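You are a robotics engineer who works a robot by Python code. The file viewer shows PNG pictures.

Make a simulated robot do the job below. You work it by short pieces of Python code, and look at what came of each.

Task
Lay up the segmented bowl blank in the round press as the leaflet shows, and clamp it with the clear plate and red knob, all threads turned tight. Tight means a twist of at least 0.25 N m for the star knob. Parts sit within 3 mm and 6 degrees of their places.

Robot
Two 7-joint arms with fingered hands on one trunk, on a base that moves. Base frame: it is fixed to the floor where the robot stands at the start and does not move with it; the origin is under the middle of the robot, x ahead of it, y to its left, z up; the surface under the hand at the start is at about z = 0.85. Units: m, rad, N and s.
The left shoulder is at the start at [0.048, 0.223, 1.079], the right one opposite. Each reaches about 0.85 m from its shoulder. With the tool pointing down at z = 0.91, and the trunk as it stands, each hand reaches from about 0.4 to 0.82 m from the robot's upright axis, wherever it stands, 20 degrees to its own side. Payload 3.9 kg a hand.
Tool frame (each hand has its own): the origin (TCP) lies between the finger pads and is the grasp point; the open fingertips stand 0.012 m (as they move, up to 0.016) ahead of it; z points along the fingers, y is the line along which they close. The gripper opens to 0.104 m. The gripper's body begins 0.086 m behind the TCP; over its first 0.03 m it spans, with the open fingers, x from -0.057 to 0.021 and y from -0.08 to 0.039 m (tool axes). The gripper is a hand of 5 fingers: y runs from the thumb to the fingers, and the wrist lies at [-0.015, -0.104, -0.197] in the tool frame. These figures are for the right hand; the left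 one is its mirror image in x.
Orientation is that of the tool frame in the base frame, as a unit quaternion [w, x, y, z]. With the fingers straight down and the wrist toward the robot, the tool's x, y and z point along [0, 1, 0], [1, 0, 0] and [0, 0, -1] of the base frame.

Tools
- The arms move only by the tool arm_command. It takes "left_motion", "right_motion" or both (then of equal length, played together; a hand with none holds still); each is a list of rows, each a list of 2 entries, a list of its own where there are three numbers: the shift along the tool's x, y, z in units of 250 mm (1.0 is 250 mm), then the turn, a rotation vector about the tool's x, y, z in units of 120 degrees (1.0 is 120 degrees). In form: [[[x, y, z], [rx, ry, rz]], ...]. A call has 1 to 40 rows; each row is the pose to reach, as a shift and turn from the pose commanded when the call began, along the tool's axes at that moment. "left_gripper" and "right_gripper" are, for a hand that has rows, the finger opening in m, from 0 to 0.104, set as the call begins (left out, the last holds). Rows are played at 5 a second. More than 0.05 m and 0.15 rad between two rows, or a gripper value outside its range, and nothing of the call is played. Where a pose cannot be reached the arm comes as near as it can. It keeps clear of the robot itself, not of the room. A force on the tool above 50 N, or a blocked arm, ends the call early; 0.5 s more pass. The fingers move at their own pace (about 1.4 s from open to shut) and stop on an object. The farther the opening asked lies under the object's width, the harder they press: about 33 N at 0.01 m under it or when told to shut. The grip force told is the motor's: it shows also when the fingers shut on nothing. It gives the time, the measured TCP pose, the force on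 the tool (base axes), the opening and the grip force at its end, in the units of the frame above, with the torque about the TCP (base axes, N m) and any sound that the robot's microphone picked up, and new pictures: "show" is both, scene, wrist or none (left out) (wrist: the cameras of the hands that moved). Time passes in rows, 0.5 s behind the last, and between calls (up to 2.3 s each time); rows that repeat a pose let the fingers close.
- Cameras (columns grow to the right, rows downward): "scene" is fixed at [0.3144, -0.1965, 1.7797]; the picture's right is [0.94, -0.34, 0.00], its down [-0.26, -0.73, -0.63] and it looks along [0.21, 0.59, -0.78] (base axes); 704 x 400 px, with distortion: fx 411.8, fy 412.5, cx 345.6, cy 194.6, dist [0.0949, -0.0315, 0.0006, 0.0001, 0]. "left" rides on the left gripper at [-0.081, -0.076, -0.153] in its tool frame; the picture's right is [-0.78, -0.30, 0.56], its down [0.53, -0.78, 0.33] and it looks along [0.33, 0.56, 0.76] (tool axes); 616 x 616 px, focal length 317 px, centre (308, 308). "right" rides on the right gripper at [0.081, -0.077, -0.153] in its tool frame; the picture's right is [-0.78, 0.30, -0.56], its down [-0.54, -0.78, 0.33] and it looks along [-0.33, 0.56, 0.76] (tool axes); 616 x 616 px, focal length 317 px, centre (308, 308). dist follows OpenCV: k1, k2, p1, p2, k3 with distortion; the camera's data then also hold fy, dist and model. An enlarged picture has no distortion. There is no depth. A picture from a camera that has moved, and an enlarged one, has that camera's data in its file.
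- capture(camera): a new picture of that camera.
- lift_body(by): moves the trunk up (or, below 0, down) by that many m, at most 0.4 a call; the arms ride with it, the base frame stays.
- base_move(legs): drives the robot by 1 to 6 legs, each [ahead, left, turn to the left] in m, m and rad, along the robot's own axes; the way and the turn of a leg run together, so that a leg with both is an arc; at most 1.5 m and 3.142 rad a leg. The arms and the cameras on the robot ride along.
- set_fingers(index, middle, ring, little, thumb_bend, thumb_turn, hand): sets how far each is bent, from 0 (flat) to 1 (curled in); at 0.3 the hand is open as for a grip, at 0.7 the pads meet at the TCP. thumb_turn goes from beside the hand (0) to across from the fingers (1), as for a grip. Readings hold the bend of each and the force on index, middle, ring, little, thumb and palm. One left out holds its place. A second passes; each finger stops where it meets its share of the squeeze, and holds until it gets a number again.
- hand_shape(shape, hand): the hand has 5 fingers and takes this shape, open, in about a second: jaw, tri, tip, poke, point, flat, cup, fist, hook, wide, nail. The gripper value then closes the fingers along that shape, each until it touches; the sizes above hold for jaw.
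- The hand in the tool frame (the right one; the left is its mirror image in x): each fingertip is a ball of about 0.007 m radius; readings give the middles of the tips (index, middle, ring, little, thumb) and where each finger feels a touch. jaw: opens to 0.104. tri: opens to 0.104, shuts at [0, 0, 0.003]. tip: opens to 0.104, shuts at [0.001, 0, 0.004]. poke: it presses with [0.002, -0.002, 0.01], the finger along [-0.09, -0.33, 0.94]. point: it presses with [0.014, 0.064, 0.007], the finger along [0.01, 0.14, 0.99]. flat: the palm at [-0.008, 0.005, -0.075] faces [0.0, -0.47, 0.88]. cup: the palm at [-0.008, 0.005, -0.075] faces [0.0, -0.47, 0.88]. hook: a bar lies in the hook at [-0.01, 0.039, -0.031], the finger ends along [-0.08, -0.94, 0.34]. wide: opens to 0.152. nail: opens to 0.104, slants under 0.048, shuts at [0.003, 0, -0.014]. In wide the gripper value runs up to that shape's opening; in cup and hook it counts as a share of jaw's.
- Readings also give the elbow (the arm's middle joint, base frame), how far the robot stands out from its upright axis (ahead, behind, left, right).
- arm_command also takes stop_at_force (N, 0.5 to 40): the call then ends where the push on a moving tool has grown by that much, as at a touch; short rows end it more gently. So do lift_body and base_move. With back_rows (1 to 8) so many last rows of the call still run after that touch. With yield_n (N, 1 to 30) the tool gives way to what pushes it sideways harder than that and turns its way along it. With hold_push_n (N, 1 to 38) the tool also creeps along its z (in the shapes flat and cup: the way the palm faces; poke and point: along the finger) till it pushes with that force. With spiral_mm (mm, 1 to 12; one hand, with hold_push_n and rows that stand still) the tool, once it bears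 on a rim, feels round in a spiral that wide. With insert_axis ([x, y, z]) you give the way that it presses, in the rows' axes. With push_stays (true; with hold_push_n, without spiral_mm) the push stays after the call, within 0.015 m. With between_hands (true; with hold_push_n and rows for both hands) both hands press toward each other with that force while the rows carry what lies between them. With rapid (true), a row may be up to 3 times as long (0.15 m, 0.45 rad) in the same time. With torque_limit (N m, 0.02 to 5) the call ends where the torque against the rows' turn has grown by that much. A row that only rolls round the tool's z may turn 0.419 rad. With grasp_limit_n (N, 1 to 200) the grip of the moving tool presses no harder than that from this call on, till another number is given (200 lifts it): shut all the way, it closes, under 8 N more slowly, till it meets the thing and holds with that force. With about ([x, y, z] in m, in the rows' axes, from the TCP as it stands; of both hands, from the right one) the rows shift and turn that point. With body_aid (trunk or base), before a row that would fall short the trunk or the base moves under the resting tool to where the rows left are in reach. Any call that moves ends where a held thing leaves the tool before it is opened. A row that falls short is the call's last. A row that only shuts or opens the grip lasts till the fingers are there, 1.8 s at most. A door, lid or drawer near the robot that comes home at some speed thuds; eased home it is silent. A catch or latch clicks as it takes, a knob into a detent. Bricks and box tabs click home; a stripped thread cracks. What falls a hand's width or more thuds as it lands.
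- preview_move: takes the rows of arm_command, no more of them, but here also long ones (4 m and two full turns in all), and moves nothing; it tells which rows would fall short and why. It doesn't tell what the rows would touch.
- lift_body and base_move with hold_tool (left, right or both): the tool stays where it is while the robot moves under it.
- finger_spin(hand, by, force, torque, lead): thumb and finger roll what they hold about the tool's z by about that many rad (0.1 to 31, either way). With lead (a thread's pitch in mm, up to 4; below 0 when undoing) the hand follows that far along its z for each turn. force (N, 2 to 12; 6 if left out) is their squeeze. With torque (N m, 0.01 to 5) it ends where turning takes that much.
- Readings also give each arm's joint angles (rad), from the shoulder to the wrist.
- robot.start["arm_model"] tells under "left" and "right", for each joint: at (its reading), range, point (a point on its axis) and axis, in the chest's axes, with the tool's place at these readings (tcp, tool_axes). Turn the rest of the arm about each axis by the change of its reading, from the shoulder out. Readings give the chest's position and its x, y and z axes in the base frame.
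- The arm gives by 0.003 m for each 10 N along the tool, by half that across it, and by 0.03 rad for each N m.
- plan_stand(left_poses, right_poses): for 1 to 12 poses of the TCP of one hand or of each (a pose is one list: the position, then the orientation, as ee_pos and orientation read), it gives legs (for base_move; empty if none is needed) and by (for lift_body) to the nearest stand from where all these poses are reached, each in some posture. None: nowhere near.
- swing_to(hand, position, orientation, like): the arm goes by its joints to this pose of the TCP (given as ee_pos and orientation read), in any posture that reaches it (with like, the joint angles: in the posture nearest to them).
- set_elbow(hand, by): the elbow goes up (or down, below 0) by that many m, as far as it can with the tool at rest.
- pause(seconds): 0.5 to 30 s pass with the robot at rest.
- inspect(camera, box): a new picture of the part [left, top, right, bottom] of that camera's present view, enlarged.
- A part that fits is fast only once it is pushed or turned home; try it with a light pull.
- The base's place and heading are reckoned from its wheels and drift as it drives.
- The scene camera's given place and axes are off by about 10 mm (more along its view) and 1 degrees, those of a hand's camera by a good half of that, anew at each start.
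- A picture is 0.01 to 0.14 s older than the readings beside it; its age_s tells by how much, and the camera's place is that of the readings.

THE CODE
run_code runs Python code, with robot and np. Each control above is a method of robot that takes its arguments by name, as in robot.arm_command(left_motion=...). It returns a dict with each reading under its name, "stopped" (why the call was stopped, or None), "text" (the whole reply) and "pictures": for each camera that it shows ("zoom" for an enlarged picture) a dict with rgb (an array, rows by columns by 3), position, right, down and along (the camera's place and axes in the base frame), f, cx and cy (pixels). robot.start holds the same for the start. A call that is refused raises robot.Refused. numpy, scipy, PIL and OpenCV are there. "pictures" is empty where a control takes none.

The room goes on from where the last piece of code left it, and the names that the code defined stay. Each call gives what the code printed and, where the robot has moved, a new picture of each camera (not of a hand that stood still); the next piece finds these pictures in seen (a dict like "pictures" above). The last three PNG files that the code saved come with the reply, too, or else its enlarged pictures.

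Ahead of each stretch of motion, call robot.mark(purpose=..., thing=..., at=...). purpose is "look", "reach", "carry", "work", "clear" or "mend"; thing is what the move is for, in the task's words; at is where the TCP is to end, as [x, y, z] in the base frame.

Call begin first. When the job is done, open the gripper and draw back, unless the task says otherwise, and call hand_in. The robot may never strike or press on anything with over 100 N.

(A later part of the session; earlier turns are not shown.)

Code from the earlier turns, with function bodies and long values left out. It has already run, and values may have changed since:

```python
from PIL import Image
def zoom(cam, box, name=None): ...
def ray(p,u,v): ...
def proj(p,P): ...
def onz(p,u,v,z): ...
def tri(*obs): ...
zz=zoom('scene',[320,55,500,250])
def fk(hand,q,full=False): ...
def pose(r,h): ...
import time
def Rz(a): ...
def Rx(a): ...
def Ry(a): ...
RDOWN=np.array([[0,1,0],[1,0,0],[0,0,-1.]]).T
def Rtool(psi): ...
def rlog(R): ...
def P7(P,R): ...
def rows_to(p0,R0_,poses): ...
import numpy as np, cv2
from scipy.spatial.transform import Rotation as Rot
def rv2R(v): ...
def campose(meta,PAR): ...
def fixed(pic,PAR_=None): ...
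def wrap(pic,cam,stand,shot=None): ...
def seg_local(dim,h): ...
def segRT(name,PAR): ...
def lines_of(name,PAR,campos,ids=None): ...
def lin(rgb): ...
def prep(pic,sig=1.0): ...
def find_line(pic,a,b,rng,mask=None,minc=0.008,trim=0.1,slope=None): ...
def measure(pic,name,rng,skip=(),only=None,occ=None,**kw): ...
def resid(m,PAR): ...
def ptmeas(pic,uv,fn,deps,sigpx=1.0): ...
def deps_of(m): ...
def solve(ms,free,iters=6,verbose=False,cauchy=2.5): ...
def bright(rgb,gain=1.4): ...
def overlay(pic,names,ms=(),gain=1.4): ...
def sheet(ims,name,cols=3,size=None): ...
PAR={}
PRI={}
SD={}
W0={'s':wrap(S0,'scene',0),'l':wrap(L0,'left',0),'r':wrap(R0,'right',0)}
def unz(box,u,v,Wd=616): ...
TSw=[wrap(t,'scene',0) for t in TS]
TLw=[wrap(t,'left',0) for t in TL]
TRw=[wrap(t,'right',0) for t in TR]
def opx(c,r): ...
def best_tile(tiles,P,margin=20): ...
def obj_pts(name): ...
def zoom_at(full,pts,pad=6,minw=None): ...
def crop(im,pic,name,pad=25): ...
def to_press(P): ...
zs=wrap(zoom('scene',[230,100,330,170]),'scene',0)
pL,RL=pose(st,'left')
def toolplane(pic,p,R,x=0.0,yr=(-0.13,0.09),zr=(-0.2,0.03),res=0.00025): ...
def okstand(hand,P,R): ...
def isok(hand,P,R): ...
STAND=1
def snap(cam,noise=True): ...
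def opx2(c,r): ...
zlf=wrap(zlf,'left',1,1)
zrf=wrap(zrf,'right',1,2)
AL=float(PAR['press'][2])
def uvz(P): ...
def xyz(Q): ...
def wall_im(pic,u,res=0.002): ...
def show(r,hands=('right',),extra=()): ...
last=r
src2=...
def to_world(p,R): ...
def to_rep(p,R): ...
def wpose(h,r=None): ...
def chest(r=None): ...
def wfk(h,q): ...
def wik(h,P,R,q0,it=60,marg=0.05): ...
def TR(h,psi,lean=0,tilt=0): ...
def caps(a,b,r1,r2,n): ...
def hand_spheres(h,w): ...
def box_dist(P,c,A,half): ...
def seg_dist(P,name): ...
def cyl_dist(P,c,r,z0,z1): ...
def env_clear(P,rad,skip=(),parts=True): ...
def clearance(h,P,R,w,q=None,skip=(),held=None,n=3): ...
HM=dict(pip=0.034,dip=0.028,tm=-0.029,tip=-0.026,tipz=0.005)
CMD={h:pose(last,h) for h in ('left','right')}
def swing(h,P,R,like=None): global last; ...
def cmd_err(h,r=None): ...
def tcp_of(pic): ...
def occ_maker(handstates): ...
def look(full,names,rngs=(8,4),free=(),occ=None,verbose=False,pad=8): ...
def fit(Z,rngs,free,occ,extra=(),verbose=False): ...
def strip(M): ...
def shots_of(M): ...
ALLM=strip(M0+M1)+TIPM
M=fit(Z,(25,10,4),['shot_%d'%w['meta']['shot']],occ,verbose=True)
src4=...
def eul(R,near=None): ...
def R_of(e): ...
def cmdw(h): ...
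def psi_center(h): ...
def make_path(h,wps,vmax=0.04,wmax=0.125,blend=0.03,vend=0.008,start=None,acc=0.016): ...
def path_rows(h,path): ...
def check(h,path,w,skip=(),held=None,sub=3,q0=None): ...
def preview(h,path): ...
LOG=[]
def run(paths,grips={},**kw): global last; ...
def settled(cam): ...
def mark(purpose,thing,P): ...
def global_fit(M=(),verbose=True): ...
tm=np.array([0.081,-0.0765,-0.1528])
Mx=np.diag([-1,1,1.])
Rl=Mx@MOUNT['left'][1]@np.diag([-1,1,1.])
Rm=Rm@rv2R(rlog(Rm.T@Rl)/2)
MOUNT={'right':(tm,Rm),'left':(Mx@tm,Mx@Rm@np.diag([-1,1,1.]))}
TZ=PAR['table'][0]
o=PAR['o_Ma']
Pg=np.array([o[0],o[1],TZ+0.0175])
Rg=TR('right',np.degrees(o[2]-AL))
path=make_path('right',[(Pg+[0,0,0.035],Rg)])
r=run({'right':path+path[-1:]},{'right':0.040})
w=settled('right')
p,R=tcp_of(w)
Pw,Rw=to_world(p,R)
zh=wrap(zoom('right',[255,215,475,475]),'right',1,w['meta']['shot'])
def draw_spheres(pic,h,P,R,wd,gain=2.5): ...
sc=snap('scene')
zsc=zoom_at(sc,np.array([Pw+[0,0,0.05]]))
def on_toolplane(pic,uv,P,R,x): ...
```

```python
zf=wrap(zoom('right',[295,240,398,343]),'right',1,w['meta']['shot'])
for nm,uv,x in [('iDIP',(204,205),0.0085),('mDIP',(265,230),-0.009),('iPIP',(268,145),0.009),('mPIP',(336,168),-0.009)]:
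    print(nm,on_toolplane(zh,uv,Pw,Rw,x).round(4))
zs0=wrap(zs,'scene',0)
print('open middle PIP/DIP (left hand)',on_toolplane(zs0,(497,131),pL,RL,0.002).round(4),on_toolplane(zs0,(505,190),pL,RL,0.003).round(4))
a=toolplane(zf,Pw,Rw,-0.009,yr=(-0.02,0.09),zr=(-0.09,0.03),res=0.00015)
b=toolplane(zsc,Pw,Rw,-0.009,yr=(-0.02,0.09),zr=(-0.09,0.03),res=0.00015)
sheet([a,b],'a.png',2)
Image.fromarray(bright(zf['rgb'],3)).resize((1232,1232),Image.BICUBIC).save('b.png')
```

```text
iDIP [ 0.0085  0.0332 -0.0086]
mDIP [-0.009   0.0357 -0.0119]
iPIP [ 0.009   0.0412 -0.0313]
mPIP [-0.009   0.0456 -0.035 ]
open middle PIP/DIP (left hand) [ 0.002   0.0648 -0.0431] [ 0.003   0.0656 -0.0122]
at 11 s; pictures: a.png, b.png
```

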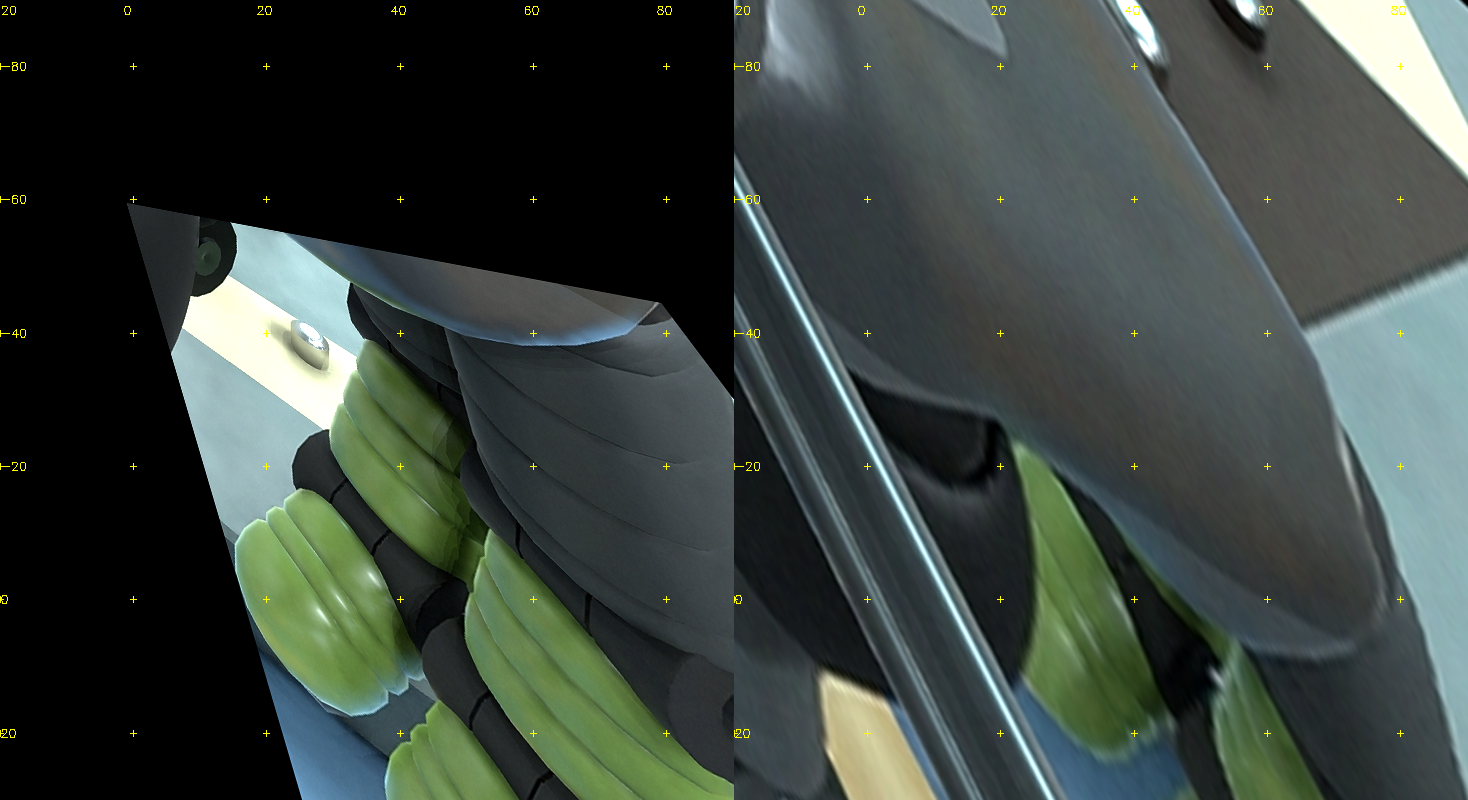

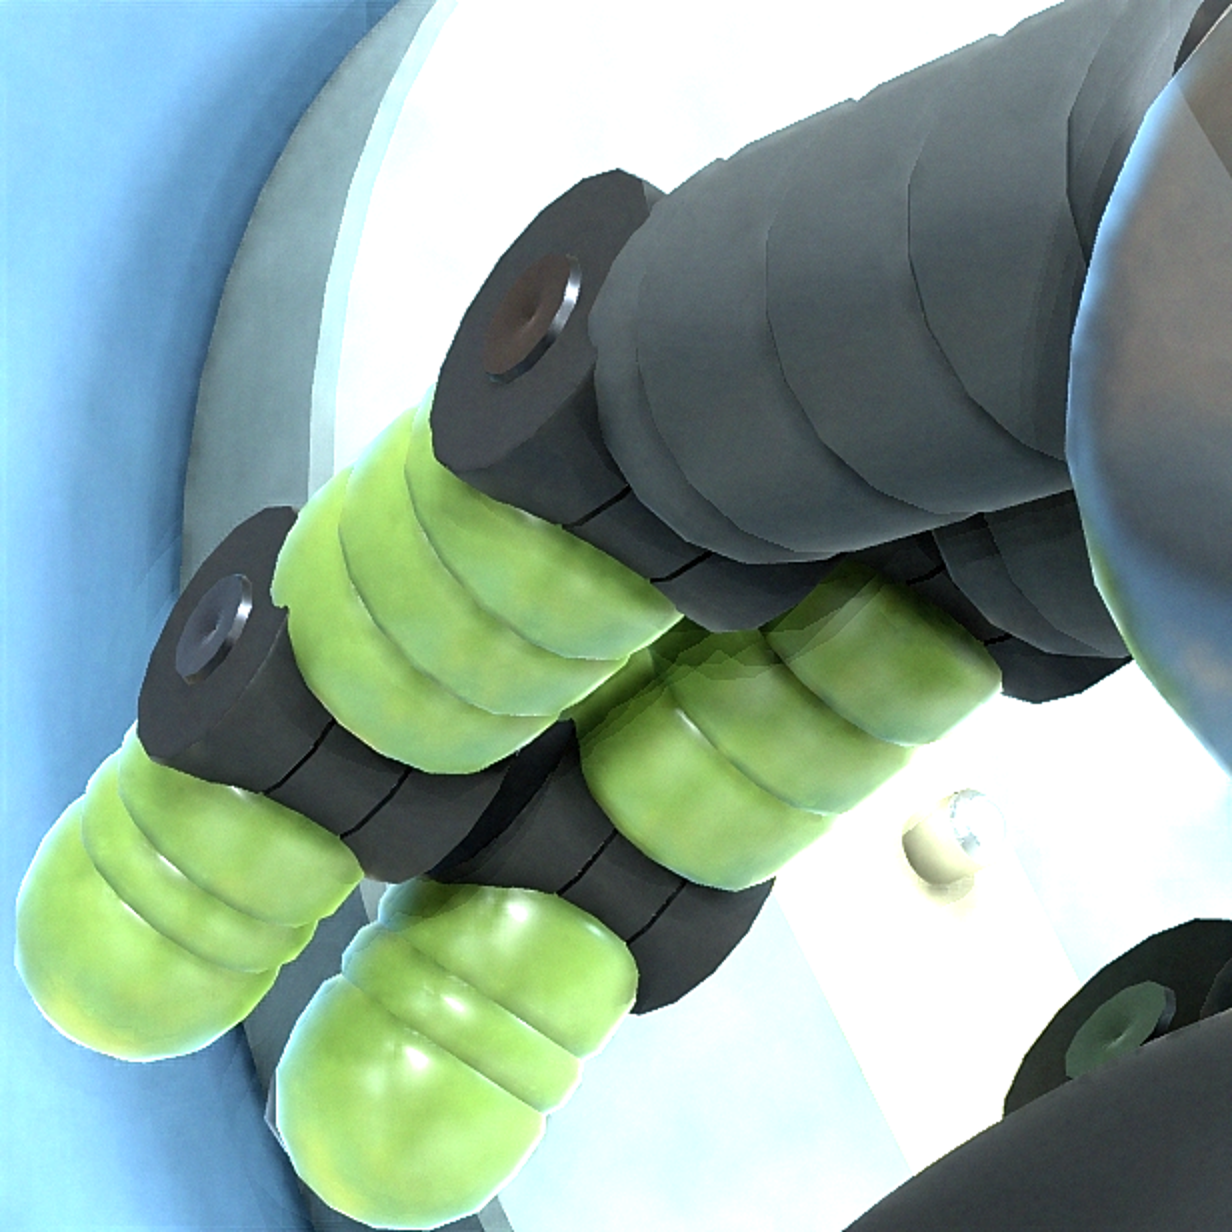

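```python
src5=r'''
def hand_spheres(h,w):
    y=w/2+0.0068
    def iw(a,b,c): return float(np.interp(w,[0.0,0.026,0.0394,0.104],[a-(b-a)*1.9,a,b,c]))
    S=[]
    for x,mcp,pip,dip in ((0.0089,[0.011,0.028,-0.075],[0.0095,iw(0.038,0.040,0.044),-0.035],[0.009,iw(0.028,0.033,0.053),-0.012]),
                          (-0.0086,[-0.009,0.032,-0.078],[-0.009,iw(0.047,0.050,0.065),-0.041],[-0.009,iw(0.031,0.037,0.065),-0.013])):
        tip=[x,y,0.0034]
        S+=[caps(mcp,pip,0.0105,0.0095,6),caps(pip,dip,0.0095,0.0085,4),caps(dip,tip,0.0085,0.007,4)]
    b=[0,-0.025,-0.083]; f=[0,-0.029,-0.062]; m=[0,-0.042,-0.050]; ip=[0,iw(-0.034,-0.0377,-0.053),-0.0205]; tip=[0,-y,0.0018]
    S+=[caps(b,f,0.016,0.0165,3),caps(f,m,0.0165,0.012,3),caps(m,ip,0.0105,0.0095,5),caps(ip,tip,0.0095,0.007,4)]
    for x,z in ((-0.028,0),(-0.043,-0.008)):
        S+=[caps([x,0.027,-0.075+z],[x,0.02,-0.030+z],0.0105,0.009,5),caps([x,0.02,-0.030+z],[x,-0.005,-0.036+z],0.009,0.008,4),caps([x,-0.005,-0.036+z],[x,-0.007,-0.054+z],0.008,0.007,3)]
    for x in (0.006,-0.017,-0.04):
        S.append(caps([x,0.022,-0.085],[-0.015+(x+0.015)*0.6,-0.045,-0.125],0.018,0.022,6))
    S.append(caps([-0.015,-0.055,-0.135],[-0.015,-0.104,-0.197],0.04,0.056,4))
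    S.append(caps([0.085,-0.085,-0.165],[0.03,-0.085,-0.175],0.026,0.015,3))
    S=np.vstack(S)
    if h=='left': S[:,0]*=-1
    return S
def grasp_pose(h,Ro,to,thumb_in=True,lean=17,tilt=0,s=0.006,zc=0.0115):
    n=np.arctan2(Ro[1,1],Ro[0,1]); psi=np.degrees(n-AL)+(180 if thumb_in else 0)
    R=TR(h,psi,lean,tilt); xi=TR(h,psi)[:,0]*(1 if h=='right' else -1)
    return to+s*xi+[0,0,zc]-R@np.array([0,0,0.003]),R
RAD={1:0.044,2:0.053,3:0.062}
def slot(ring,theta):
    x,y,a,z=PAR['press']; b=a+np.radians(theta)
    return Rz(b+np.pi/2),np.array([x+RAD[ring]*np.cos(b),y+RAD[ring]*np.sin(b),z+(ring-1)*PAR['h'][0]])
QH={'right':np.array([1.79,0.8,-1.57,2.2,1.8,-0.94,-0.24])}
def reach_info(h,P,R,w,skip=(),q0=None):
    q=np.array(QH[h] if q0 is None else q0)
    P0,R0_,_=wfk(h,q); e0=eul(R0_,psi_center(h)); e1=eul(R,psi_center(h))
    for t in np.linspace(0.2,1,5): q,ok=wik(h,P0+(P-P0)*t,R_of(e0+(e1-e0)*t),q,marg=0.03)
    T,Rt,pts=wfk(h,q)
    return ok,q.round(2),'sw %.3f'%np.linalg.norm(pts[5]-pts[1]),clearance(h,P,R,w,q,skip,n=4)
'''
exec(src5)
# mirrored home posture for the left arm
Pm,Rm_=fk('right',QH['right']); My=np.diag([1,-1,1.])
for g in ([1.79,0.8,1.57,2.2,-1.8,-0.94,0.24],[1.79,0.8,1.57,2.2,1.3,0.94,0.24],[1.79,0.8,-1.57,2.2,1.8,-0.94,-0.24],[1.79,0.8,1.57,2.2,1.8,-0.94,-0.24]):
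    T,Rt=fk('left',g); print(g,np.linalg.norm(T-My@Pm).round(3),np.linalg.norm(rlog(Rt.T@My@Rm_@Mx)).round(3))
for nm,kw in [('W1',{}),('W1',dict(s=0.009,lean=20,tilt=-6)),('W2',{}),('W2',dict(lean=21)),('Mb',{}),('Ma',{})]:
    P,R=grasp_pose('right',*segRT(nm,PAR),**kw); print(nm,kw,reach_info('right',P,R,0.036,skip=(nm,)))
for th in (60,120,180,-60,0):
    for kw in ({},dict(s=0.009,lean=20,tilt=-6)):
        P,R=grasp_pose('right',*slot(1,th),**kw); print(th,kw,reach_info('right',P,R,0.032))
```

```text
[1.79, 0.8, 1.57, 2.2, -1.8, -0.94, 0.24] 0.673 1.503
[1.79, 0.8, 1.57, 2.2, 1.3, 0.94, 0.24] 0.69 1.903
[1.79, 0.8, -1.57, 2.2, 1.8, -0.94, -0.24] 0.003 0.004
[1.79, 0.8, 1.57, 2.2, 1.8, -0.94, -0.24] 0.757 3.137
W1 {} (True, array([ 1.61,  0.99, -1.49,  1.53,  2.02, -1.06, -1.31]), 'sw 0.482', [(-8.0, 'leaflet'), (1.5, 'table'), (2.0, 'R2'), (22.9, 'leaflet2')])
W1 {'s': 0.009, 'lean': 20, 'tilt': -6} (True, array([ 1.54,  1.03, -1.44,  1.54,  2.12, -1.01, -1.45]), 'sw 0.481', [(-3.2, 'leaflet'), (-2.0, 'R2'), (3.2, 'table'), (12.9, 'leaflet2')])
W2 {} (True, array([ 1.65,  0.54, -1.43,  0.36,  2.14, -1.45, -1.91]), 'sw 0.627', [(-89.6, 'leaflet2'), (1.5, 'table'), (2.0, 'WL2'), (30.8, 'Me')])
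W2 {'lean': 21} (True, array([ 1.62,  0.65, -1.41,  0.59,  2.14, -1.34, -1.87]), 'sw 0.615', [(-90.0, 'leaflet2'), (0.9, 'table'), (1.3, 'WL2'), (30.9, 'Me')])
Mb {} (True, array([ 1.58,  0.62, -1.46,  1.73,  2.18, -1.67, -2.08]), 'sw 0.440', [(1.5, 'table'), (19.0, 'Mc'), (20.1, 'R1'), (24.4, 'Ma')])
Ma {} (True, array([ 2.14, -0.02, -2.04,  1.85,  2.15, -1.7 ,  2.97]), 'sw 0.412', [(1.5, 'table'), (16.1, 'press'), (26.2, 'Mb'), (29.0, 'R1')])
60 {} (True, array([ 1.88,  0.09, -1.72,  1.96,  0.98, -1.17,  0.92]), 'sw 0.385', [(1.5, 'press'), (1.8, 'post'), (19.3, 'table'), (48.2, 'plate')])
60 {'s': 0.009, 'lean': 20, 'tilt': -6} (True, array([ 1.82,  0.12, -1.71,  2.04,  0.79, -1.21,  0.96]), 'sw 0.363', [(3.3, 'press'), (3.4, 'post'), (21.1, 'table'), (49.1, 'plate')])
120 {} (True, array([ 1.72,  0.28, -1.59,  1.91,  1.65, -0.86, -0.58]), 'sw 0.396', [(1.5, 'press'), (1.8, 'post'), (19.3, 'table'), (73.7, 'plate')])
120 {'s': 0.009, 'lean': 20, 'tilt': -6} (True, array([ 1.65,  0.35, -1.57,  1.95,  1.66, -0.77, -0.68]), 'sw 0.386', [(3.3, 'press'), (3.4, 'post'), (21.1, 'table'), (77.9, 'plate')])
180 {} (True, array([ 1.6 ,  0.17, -1.45,  1.58,  2.16, -1.52, -1.82]), 'sw 0.473', [(1.5, 'press'), (1.8, 'post'), (19.3, 'table'), (70.7, 'Mb')])
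180 {'s': 0.009, 'lean': 20, 'tilt': -6} (True, array([ 1.56,  0.18, -1.42,  1.52,  2.22, -1.57, -1.9 ]), 'sw 0.485', [(3.3, 'press'), (3.4, 'post'), (21.1, 'table'), (69.1, 'Mb')])
-60 {} (True, array([ 1.96, -0.23, -1.87,  1.33,  1.75, -1.98,  2.43]), 'sw 0.520', [(1.5, 'press'), (1.8, 'post'), (19.3, 'table'), (81.7, 'Mc')])
-60 {'s': 0.009, 'lean': 20, 'tilt': -6} (True, array([ 2.02, -0.34, -1.99,  1.24,  1.82, -1.98,  2.34]), 'sw 0.536', [(3.3, 'press'), (3.4, 'post'), (21.1, 'table'), (84.4, 'leaflet')])
0 {} (True, array([ 1.89, -0.13, -1.73,  1.67,  1.16, -1.77,  1.68]), 'sw 0.453', [(1.5, 'press'), (1.8, 'post'), (19.3, 'table'), (69.3, 'leaflet')])
0 {'s': 0.009, 'lean': 20, 'tilt': -6} (True, array([ 1.85, -0.17, -1.73,  1.69,  1.04, -1.86,  1.68]), 'sw 0.448', [(3.3, 'press'), (3.4, 'post'), (21.1, 'table'), (71.5, 'leaflet')])
at 11 s; pictures: none, as the robot has not moved
```

```python
Pc=xyz([0.738,0.05,0.855])
def patch(tiles,P,half=60,scale=4,gain=1.8):
    m,t=best_tile(tiles,P[None]); uv=proj(fixed(t),P); x0,y0=int(uv[0]-half),int(uv[1]-half)
    M=np.float32([[scale,0,-x0*scale],[0,scale,-y0*scale]])
    im=cv2.warpAffine(bright(t['rgb'],gain),M,(2*half*scale,2*half*scale),flags=cv2.INTER_CUBIC)
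    d=dict(t); d.pop('_sm',None); d.update(rgb=im,f=t['f']*scale,cx=(t['cx']-x0)*scale,cy=(t['cy']-y0)*scale); return d
pp=[patch(T,Pc) for T in (TSw,TLw,TRw)]
Pc2=xyz([0.764,-0.163,0.855]); z1=zoom_at(sc,Pc2[None]); 
pp2=[patch([z1],Pc2),patch(TRw,Pc2)]
sheet([p['rgb'] for p in pp+pp2],'a.png',3)
print('top left 2',uvz(tri((fixed(W0['s']),590,207.5),(fixed(W0['r']),358,42))[0]),tri((fixed(W0['s']),590,207.5),(fixed(W0['r']),358,42))[1])
print('top right 2',uvz(onz(fixed(W0['r']),511,188,1.11)),'bottom',uvz(onz(fixed(W0['r']),261,220,0.853)),uvz(onz(fixed(W0['r']),340,260,0.853)))
```

```text
top left 2 [ 0.91326146 -0.16315996  1.11643167] [0.0001, 0.0001]
top right 2 [ 0.92127147 -0.59094912  1.11      ] bottom [ 0.76902243 -0.16359255  0.853     ] [ 0.76655954 -0.3516557   0.853     ]
at 11 s; pictures: a.png
```

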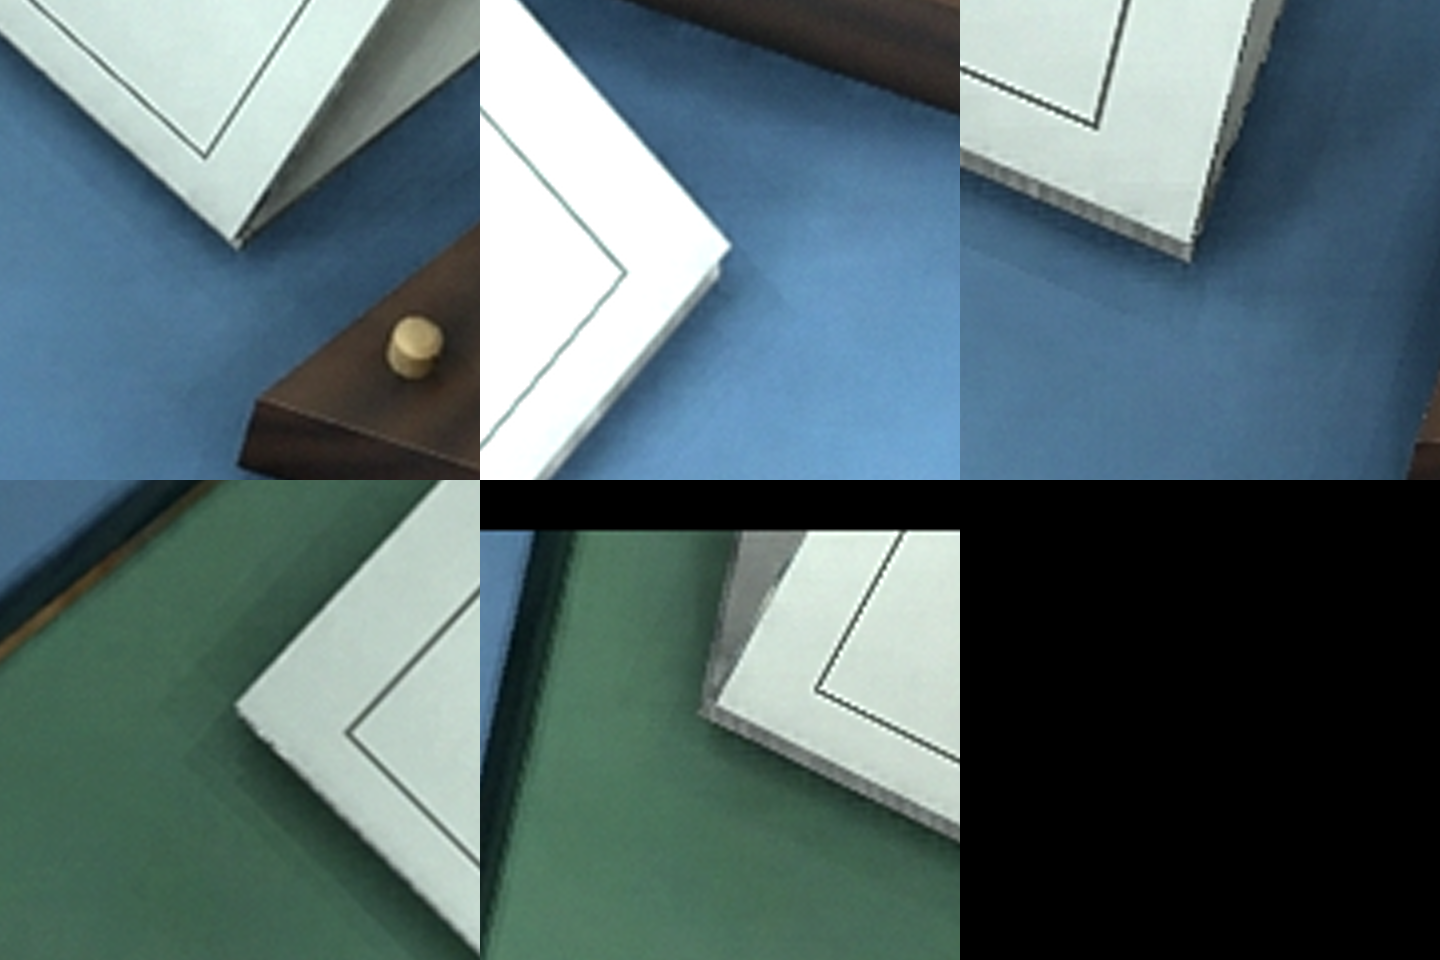

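```python
c1=tri((fixed(pp[0]),238,244),(fixed(pp[1]),251,246),(fixed(pp[2]),232,243)); c2=tri((fixed(pp2[0]),235,226),(fixed(pp2[1]),236,227))
print(uvz(c1[0]),c1[1],uvz(c2[0]),c2[1])
fl=fixed(zlf);fr=fixed(zrf);fz=fixed(wrap(zz,'scene',0));fl0=fixed(W0['l'])
A=tri((fz,264,13),(fl0,127,277),(fr,907-616,10))[0];B=tri((fz,516,187),(fl0,307,24))[0];D=tri((fz,181,201),(fl,449,567),(fr,676-616,547))[0]
def platebox(a,b,c_,d,th=0.004):
    e1=(a-b+d-c_);e1/=np.linalg.norm(e1);e2=(a-d+b-c_);e2-=e1*(e1@e2);e2/=np.linalg.norm(e2); n=np.cross(e1,e2)
    if n[2]>0: n=-n
    c=(a+b+c_+d)/4; Am=np.array([e1,e2,n]).T; Q=(np.array([a,b,c_,d])-c)@Am; print(Q.round(4))
    return (c+n*th/2,Am,np.array([np.abs(Q[2:,0]).max(),np.abs(Q[:,1]).max(),th/2]))
LEAFBOX=platebox(A,B,c1[0],D)
a2=xyz([0.9133,-0.1632,1.1164]);d2=c2[0];off=xyz([0,-0.425,0])
LEAFBOX2=platebox(a2,a2+off,d2+off,d2)
exec(src2[src2.index('def env_clear'):src2.index('def clearance')].replace("box_dist(Q,np.array([0.86,-0.40,1.0]),np.eye(3),np.array([0.11,0.245,0.15]))","box_dist(P,*LEAFBOX2)"))
def search(h,nm,ring,th,w=0.032,leans=(14,17,20,23),tilts=(-8,-4,0,4,8),ss=(0.003,0.006,0.009,0.012),thumb_in=True,zc=0.012,top=6,skip=()):
    res=[]
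    for lean in leans:
        for tilt in tilts:
            for s in ss:
                P,R=grasp_pose(h,*segRT(nm,PAR),thumb_in,lean,tilt,s,zc); a=clearance(h,P,R,w,None,(nm,'table')+tuple(skip),n=2)
                P2,R2=grasp_pose(h,*slot(ring,th),thumb_in,lean,tilt,s,zc); b=clearance(h,P2,R2,0.031,None,(nm,'press'),n=1)
                res.append((min(a[0][0],b[0][0]),lean,tilt,s,a,b))
    res.sort(key=lambda x:-x[0])
    for r_ in res[:top]: print(nm,r_)
search('right','W1',1,60,top=12); search('right','W2',1,180,top=12)
```

```text
[0.73685878 0.05024123 0.85535603] [0.0002, 0.0002, 0.0004] [ 0.76413009 -0.16147282  0.8560506 ] [0.0, 0.0]
[[ 0.2126  0.1502  0.0016]
 [-0.2108  0.1499 -0.0016]
 [-0.2113 -0.1499  0.0016]
 [ 0.2094 -0.1502 -0.0016]]
[[ 0.2116  0.15   -0.    ]
 [-0.2134  0.15   -0.    ]
 [-0.2116 -0.15   -0.    ]
 [ 0.2134 -0.15   -0.    ]]
W1 (0.4, 17, -4, 0.012, [(0.4, 'R2'), (0.7, 'leaflet')], [(6.0, 'post')])
W1 (0.2, 23, 0, 0.012, [(0.2, 'leaflet'), (2.1, 'R2')], [(9.4, 'post')])
W1 (0.1, 14, -4, 0.012, [(0.1, 'leaflet'), (0.6, 'R2')], [(5.0, 'post')])
W1 (0.1, 20, -4, 0.012, [(0.1, 'R2'), (1.4, 'leaflet')], [(6.9, 'post')])
W1 (-0.0, 23, -4, 0.009, [(-0.0, 'leaflet'), (0.1, 'R2')], [(5.1, 'post')])
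W1 (-0.1, 23, -4, 0.012, [(-0.1, 'R2'), (2.0, 'leaflet')], [(7.9, 'post')])
W1 (-0.4, 20, 0, 0.012, [(-0.4, 'leaflet'), (2.4, 'R2')], [(8.3, 'post')])
W1 (-0.5, 20, -4, 0.009, [(-0.5, 'leaflet'), (0.4, 'R2')], [(4.2, 'post')])
W1 (-1.0, 17, -4, 0.009, [(-1.0, 'leaflet'), (0.7, 'R2')], [(3.2, 'post')])
W1 (-1.0, 17, 0, 0.012, [(-1.0, 'leaflet'), (2.7, 'R2')], [(7.2, 'post')])
W1 (-1.3, 17, -8, 0.006, [(-1.3, 'R2'), (-0.8, 'leaflet')], [(-0.8, 'post')])
W1 (-1.4, 14, -8, 0.009, [(-1.4, 'R2'), (0.1, 'leaflet')], [(1.1, 'post')])
W2 (-0.5, 23, 8, 0.006, [(-0.5, 'WL2'), (1.2, 'leaflet2')], [(7.5, 'post')])
W2 (-0.8, 23, 8, 0.003, [(-0.8, 'leaflet2'), (-0.1, 'WL2')], [(5.1, 'post')])
W2 (-0.8, 23, 8, 0.009, [(-0.8, 'WL2'), (3.2, 'leaflet2')], [(10.0, 'post')])
W2 (-1.1, 20, 8, 0.012, [(-1.1, 'WL2'), (0.5, 'leaflet2')], [(11.4, 'post')])
W2 (-1.3, 23, 8, 0.012, [(-1.3, 'WL2'), (5.3, 'leaflet2')], [(12.6, 'post')])
W2 (-1.4, 20, 8, 0.009, [(-1.4, 'leaflet2'), (-0.4, 'WL2')], [(8.8, 'post')])
W2 (-3.0, 23, 4, 0.012, [(-3.0, 'leaflet2'), (-0.3, 'WL2')], [(10.9, 'post')])
W2 (-3.3, 20, 8, 0.006, [(-3.3, 'leaflet2'), (0.3, 'WL2')], [(6.4, 'post')])
W2 (-4.2, 17, 8, 0.012, [(-4.2, 'leaflet2'), (-0.9, 'WL2')], [(10.2, 'post')])
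W2 (-5.2, 20, 8, 0.003, [(-5.2, 'leaflet2'), (0.7, 'WL2')], [(4.1, 'post')])
W2 (-5.4, 23, 4, 0.009, [(-5.4, 'leaflet2'), (0.4, 'WL2')], [(8.2, 'post')])
W2 (-5.9, 17, 8, 0.009, [(-5.9, 'leaflet2'), (-0.2, 'WL2')], [(7.6, 'post')])
at 11 s; pictures: none, as the robot has not moved
```

```python
occ=occ_maker([('right',Pw,Rw,0.0394)])
Z=look(w,['Ma','Mc','R1','R3','Mb']); M=fit(Z,(10,4),shots_of([{'meta':w['meta']}]),occ,verbose=True); global_fit(M,False); TZ=PAR['table'][0]
print(PAR['cam_right']*1000,PAR['table'],PAR['shot_%d'%w['meta']['shot']]*1000)
GP=dict(lean=17,tilt=2,s=0.006,zc=0.012)
Pg,Rg=grasp_pose('right',*segRT('Mb',PAR),**GP)
path=make_path('right',[(Pg+[0,0,0.04],Rg,0.02),(Pg,Rg)])
print(len(path),check('right',path,0.039),preview('right',path))
P2,R2=grasp_pose('right',*slot(1,120),**GP); print(clearance('right',P2,R2,0.031))
```

```text
[('Ma', 'r', 5, 2.2), ('Mc', 'r', 5, 0.5), ('R1', 'r', 5, 0.6), ('R3', 'r', 7, 0.5), ('Mb', 'r', 5, 0.4)]
[ 0.46180191 -4.90365205 -4.45826602  1.15141145  5.43367217  4.05975399] [0.85074328] [ 0.16524694  0.32446085  0.84216439 -0.1232035  -0.14569874  0.09042452]
15 ([(1.1, 'table', 14), (6.3, 'Mb', 13), (18.6, 'Ma', 5), (19.4, 'R1', 14), (20.0, 'Mc', 14)], 'ikfail 0', array([ 1.57,  0.63, -1.44,  1.76,  2.15, -1.66, -2.05])) every row is in reach
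[(1.3, 'press'), (2.8, 'post'), (19.1, 'table')]
at 11 s; pictures: scene, 262_zoom.png, 263_zoom.png, 264_zoom.png
```

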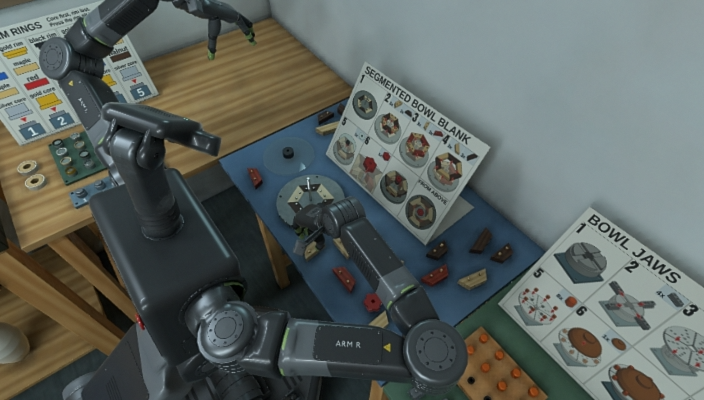

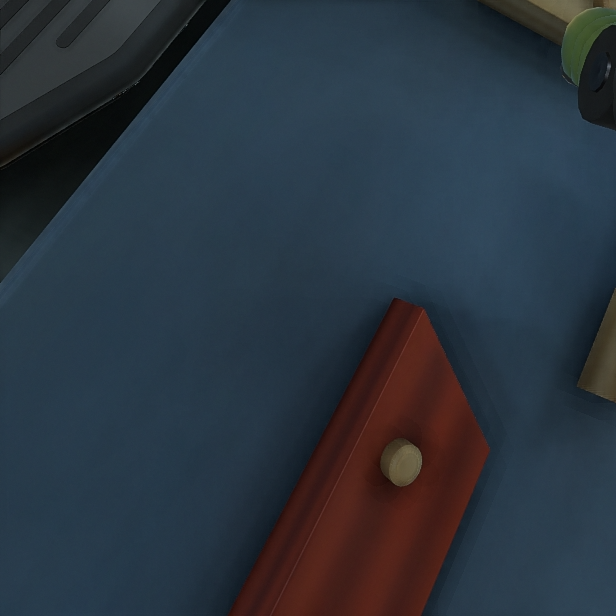

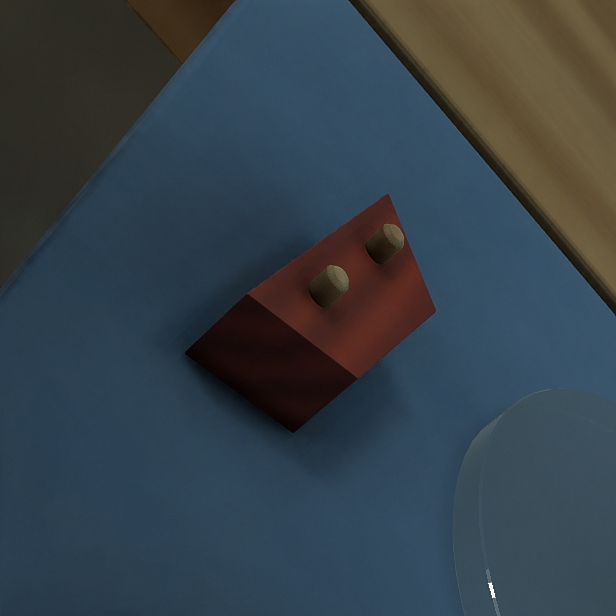

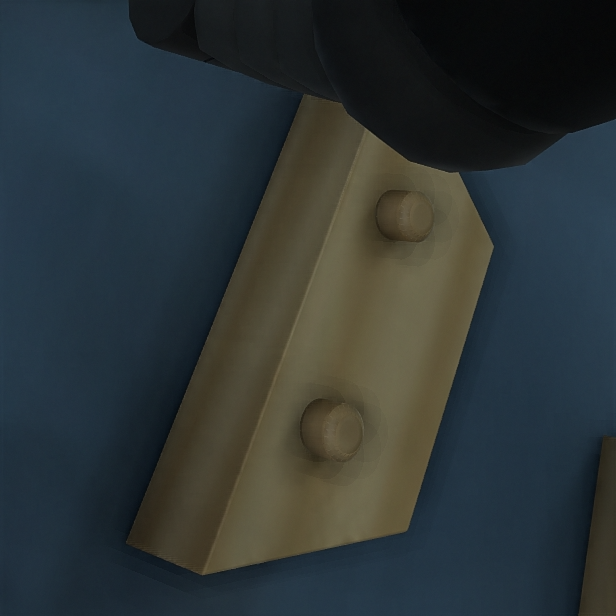

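```python
def grasp_pose(h,Ro,to,thumb_in=True,lean=17,tilt=0,s=0.007,zi=0.0092,dy=0.0):
    n=np.arctan2(Ro[1,1],Ro[0,1]); psi=np.degrees(n-AL)+(180 if thumb_in else 0); sg=1 if h=='right' else -1
    R=TR(h,psi,lean,tilt); F=TR(h,psi)
    P=to+s*F[:,0]*sg+dy*F[:,1]-R@np.array([0,0,0.003])
    T=np.array([[sg*0.0089,0.0198,0.0036],[-sg*0.0086,0.0198,0.003],[0,-0.0198,0.0018]])@R.T+P
    P[2]+=to[2]+zi-T[:,2].min()
    return P,R
GP=dict(lean=17,tilt=0,s=0.007)
Pg,Rg=grasp_pose('right',*segRT('Mb',PAR),**GP)
path=make_path('right',[(Pg+[0,0,0.04],Rg,0.02),(Pg,Rg)],vend=0.005)
mark('reach','small maple segment',Pg)
r=run({'right':path}); show(r,extra=('joint angles',))
w=settled('right'); p,R=tcp_of(w); print(((p-CMD['right'][0])*1000).round(1),(rlog(R@CMD['right'][1].T)*1000).round(1))
Pw,Rw=to_world(p,R); occ=occ_maker([('right',Pw,Rw,0.0394)])
Z=look(w,['Mb','Ma','R1']); M=fit(Z,(12,5),shots_of([{'meta':w['meta']}]),occ,verbose=True); print(PAR['shot_%d'%w['meta']['shot']]*1000)
sheet([overlay(z,[n],M,2) for n,z in Z],'a.png',3,size=500)
```

```text
t 14.5 stopped: None
right pos [0.5017, 0.3057, 0.865] F [-0.1, -0.3, -1.0] M [-0.03, 0.05, -0.04] w 0.0389 gf 0.0 ff [0.1, 0.0, 0.1, 0.1, 0.0, 0.1]
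   joint angles [1.534, 0.621, -1.41, 1.726, 2.154, -1.705, -2.068]
  >> right joints allow a turn about the tool's z of: [1.92, -1.396]
[ 2.8 -0.   1. ] [-5.1  3.7  1.3]
[('Mb', 'r', 7, 1.3), ('Ma', 'r', 4, 1.3), ('R1', 'r', 8, 1.3)]
[-0.83597274  0.26856666  2.09335901 -0.87540792 -0.61980784 -0.68715838]
at 15 s; pictures: scene, right, a.png
```

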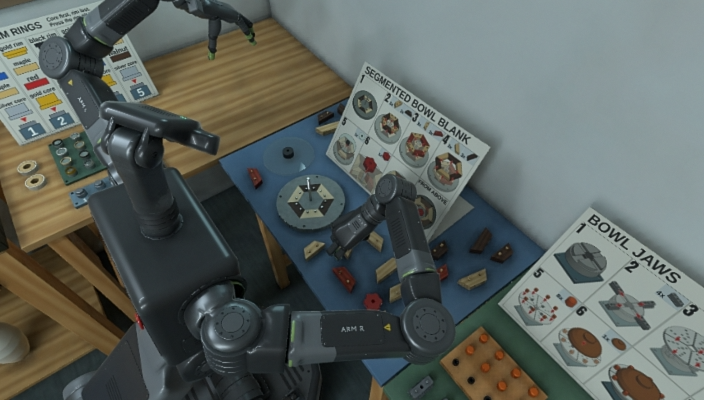

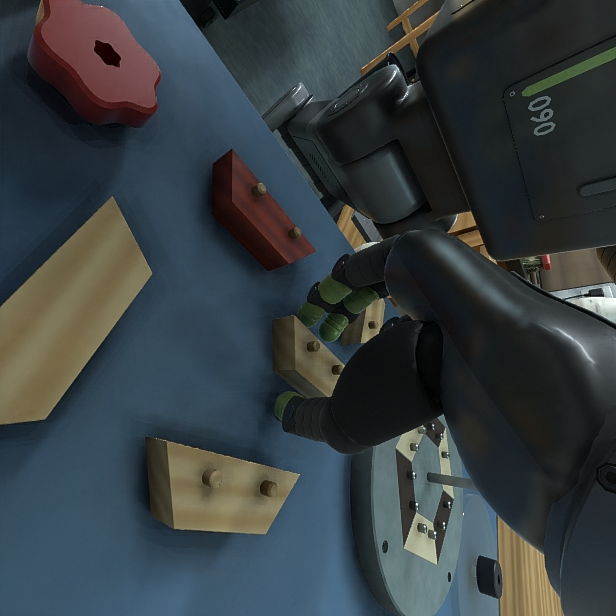

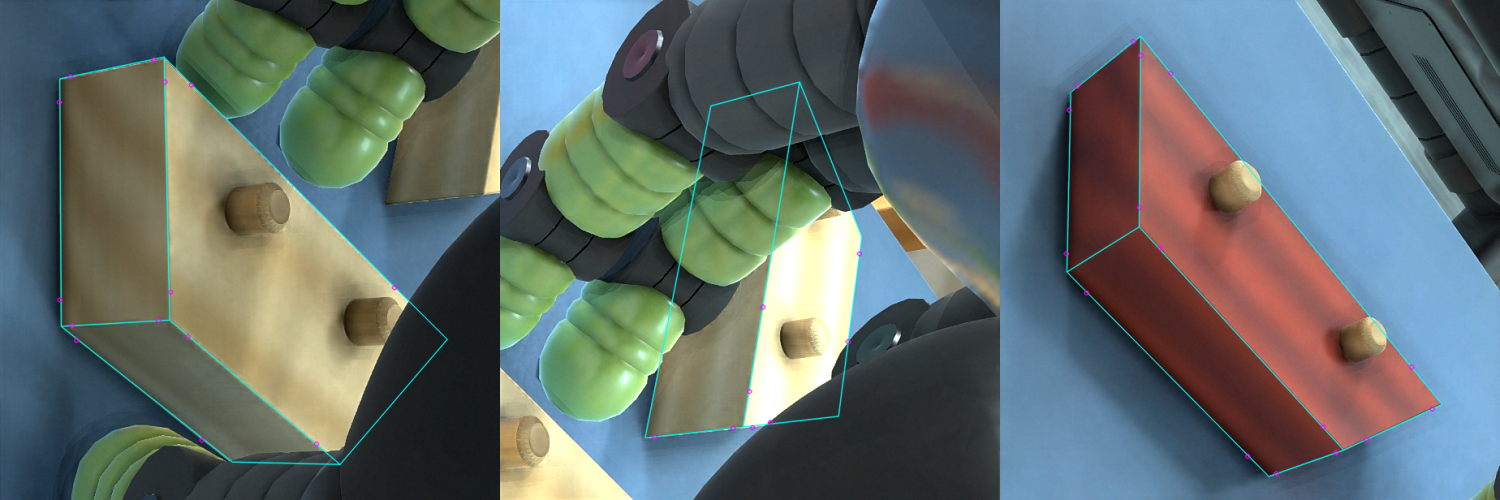

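```python
print(cmd_err('right'))
w=snap('right'); p,R=tcp_of(w); print(((p-CMD['right'][0])*1000).round(1),(rlog(R@CMD['right'][1].T)*1000).round(1))
Pw,Rw=to_world(p,R); occ=occ_maker([('right',Pw,Rw,0.0394)])
Z=look(w,['Mb','Mc','R1','ML1','press']); M=fit(Z,(12,5),shots_of([{'meta':w['meta']}]),occ,verbose=True); print(PAR['shot_%d'%w['meta']['shot']]*1000)
sheet([overlay(z,[n],M,2) for n,z in Z],'a.png',3,size=500)
print(last['chest position'],LOG[0]['chest position'],last['robot x, y, heading'],LOG[0]['robot x, y, heading'])
```

```text
(array([ 1.2,  0.8, -1. ]), array([-3.8,  6. ,  4.8]))
[ 2.8 -0.   1. ] [-5.1  3.7  1.3]
[('Mb', 'r', 7, 1.5), ('Mc', 'r', 7, 1.1), ('R1', 'r', 8, 1.6), ('ML1', 'r', 4, 1.0), ('press', 'r', 17, 1.9)]
[ 1.06070647  0.49369905  0.58179415 -1.15839345 -0.97720095 -0.95619591]
[0.1215, 0.2983, 1.0847] [0.1225, 0.2975, 1.0816] [0.1137, 0.2948, 0.277] [0.1137, 0.2948, 0.277]
at 15 s; pictures: a.png
```

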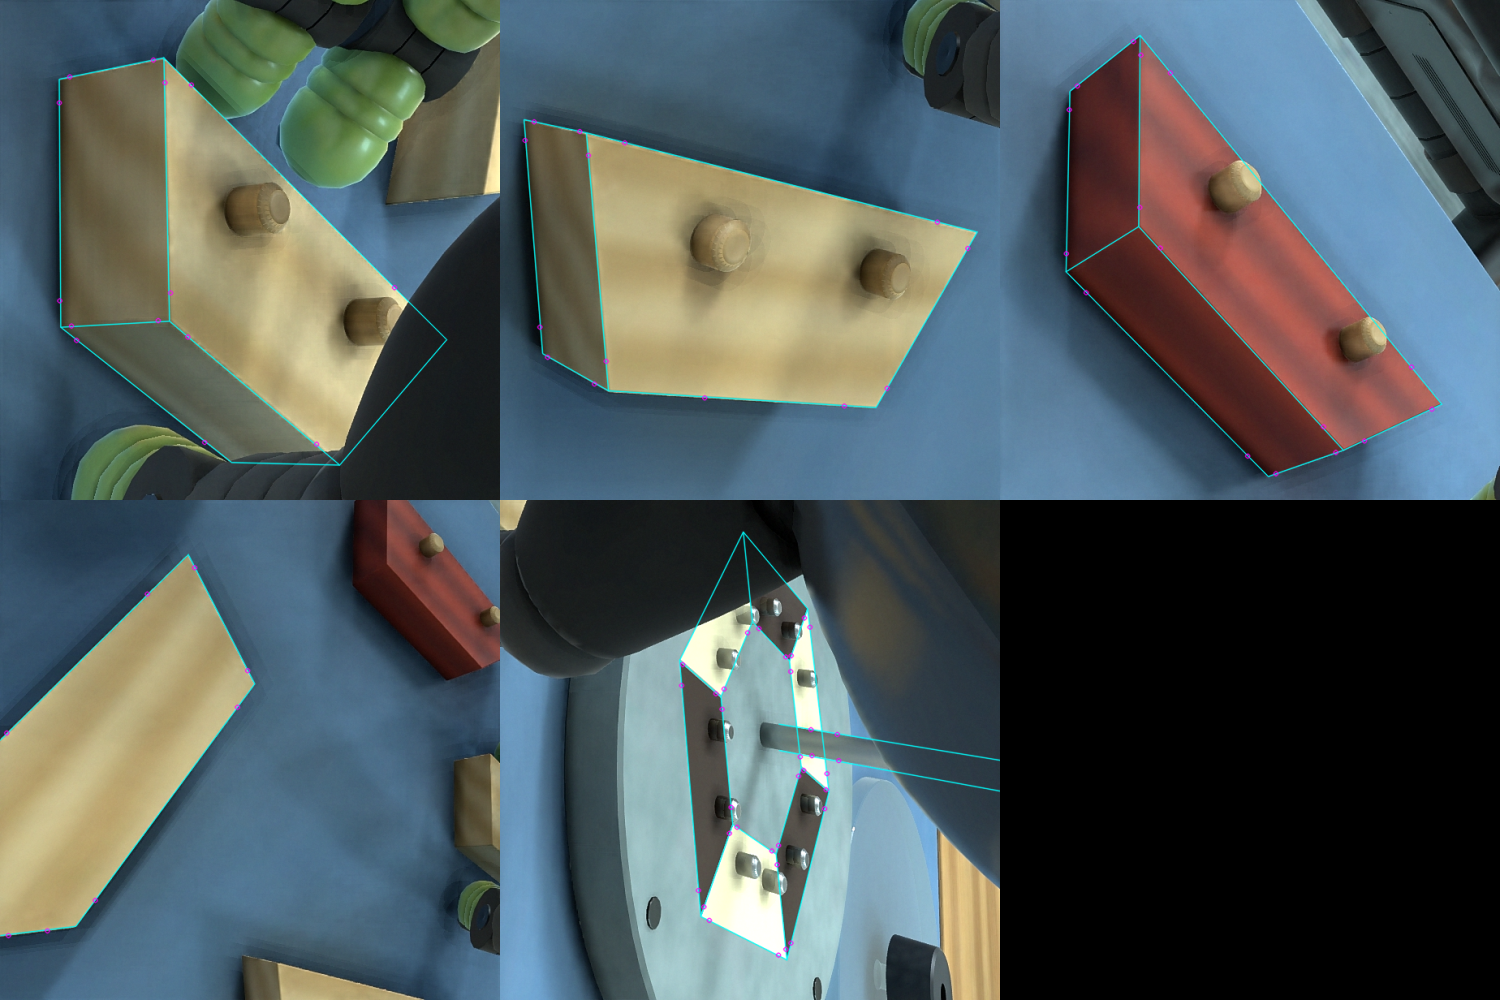

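```python
global_fit(M); TZ=PAR['table'][0]; print('shot',(PAR['shot_%d'%w['meta']['shot']]*1000).round(2))
def true_tcp(pic):
    """tool pose in the world frame from a picture, with its fitted shot correction"""
    m=pic['meta']; P,R=tcp_of(pic); c=PAR['shot_%d'%m['shot']]; Q=rv2R(c[:3])
    return to_world(m['p']+c[3:]+Q@(P-m['p']),Q@R)
Pt,Rt=true_tcp(w); print('tcp - plan',((Pt-Pg)*1000).round(1))
def close(h,limit=20,n=1):
    return run({h:[cmdw(h)]*n},{h:0.0},grasp_limit_n=limit)
r=close('right'); show(r,extra=('fingertips','bend')); print(r['text'][-600:])
```

```text
n 1038 median|r| 0.2 frac>3 0.0
cam_left [ 5.97 -2.69 10.43 -6.29 -0.58  3.13] [0.81 0.82 1.07 0.58 0.48 0.8 ]
cam_right [ 0.97 -4.89 -5.42  1.62  5.06  4.11] [0.86 0.65 1.07 0.52 0.28 0.6 ]
cam_scene [-16.97   2.98  15.02   3.89   0.22  -4.41] [0.59 1.05 1.11 0.76 0.77 0.83]
table [851.77] [0.87]
h [17.62] [0.06]
dim1 [24.93 25.85] [0.03 0.04]
dim2 [30.13 25.87] [0.04 0.04]
dim3 [35.31 25.84] [0.04 0.05]
press [460.13 479.53 270.59 869.51] [0.72 0.58 1.48 0.87]
pdim [31.03 57.   95.    3.81 95.  ] [0.04 0.06 0.01 0.08 0.01]
stand_1 [-1.78 -0.14  4.43] [0.62 0.48 0.56]
shot [ 0.59  0.25  0.34 -0.52 -0.22 -0.48]
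tcp - plan [ 1.9 -1.3  0.6]
t 16.0 stopped: None
right pos [0.5018, 0.3057, 0.8652] F [-0.5, 1.0, 0.7] M [0.01, 0.01, 0.05] w 0.0211 gf 20.1 ff [9.4, 8.3, 0.0, 0.0, 17.8, 0.0]
   fingertips [[0.0089, 0.0182, 0.0043], [-0.0093, 0.0191, 0.003], [-0.0252, -0.0073, -0.0593], [-0.0362, -0.0084, -0.0665], [0.0005, -0.0172, 0.0031]]
   bend [0.62, 0.61, 0.98, 0.99, 0.62, 1.0]
  >> right joints allow a turn about the tool's z of: [1.92, -1.396]
-0.0593], [-0.0362, -0.0084, -0.0665], [0.0005, -0.0172, 0.0031]]
right_touch: [[0.0094, 0.0136, 0.0038], [-0.0091, 0.0143, 0.0031], -, -, [0.0, -0.013, 0.0032]]
right_joint angles: [1.534, 0.621, -1.408, 1.726, 2.154, -1.705, -2.066]
right_elbow: [0.5333, -0.0007, 1.0392]
right joints allow a turn about the tool's z of: [1.92, -1.396]
trunk travel left (down, up): [-0.2, 0.191]
robot x, y, heading: [0.1137, 0.2949, 0.277]
stands out: [0.542, 0.415, 0.606, 0.466]
chest position: [0.1216, 0.2982, 1.0847]
chest axes: [[0.9539, 0.27, -0.1308], [-0.2725, 0.9621, -0.0013], [0.1255, 0.0369, 0.9914]]
at 16 s; pictures: scene, right
```

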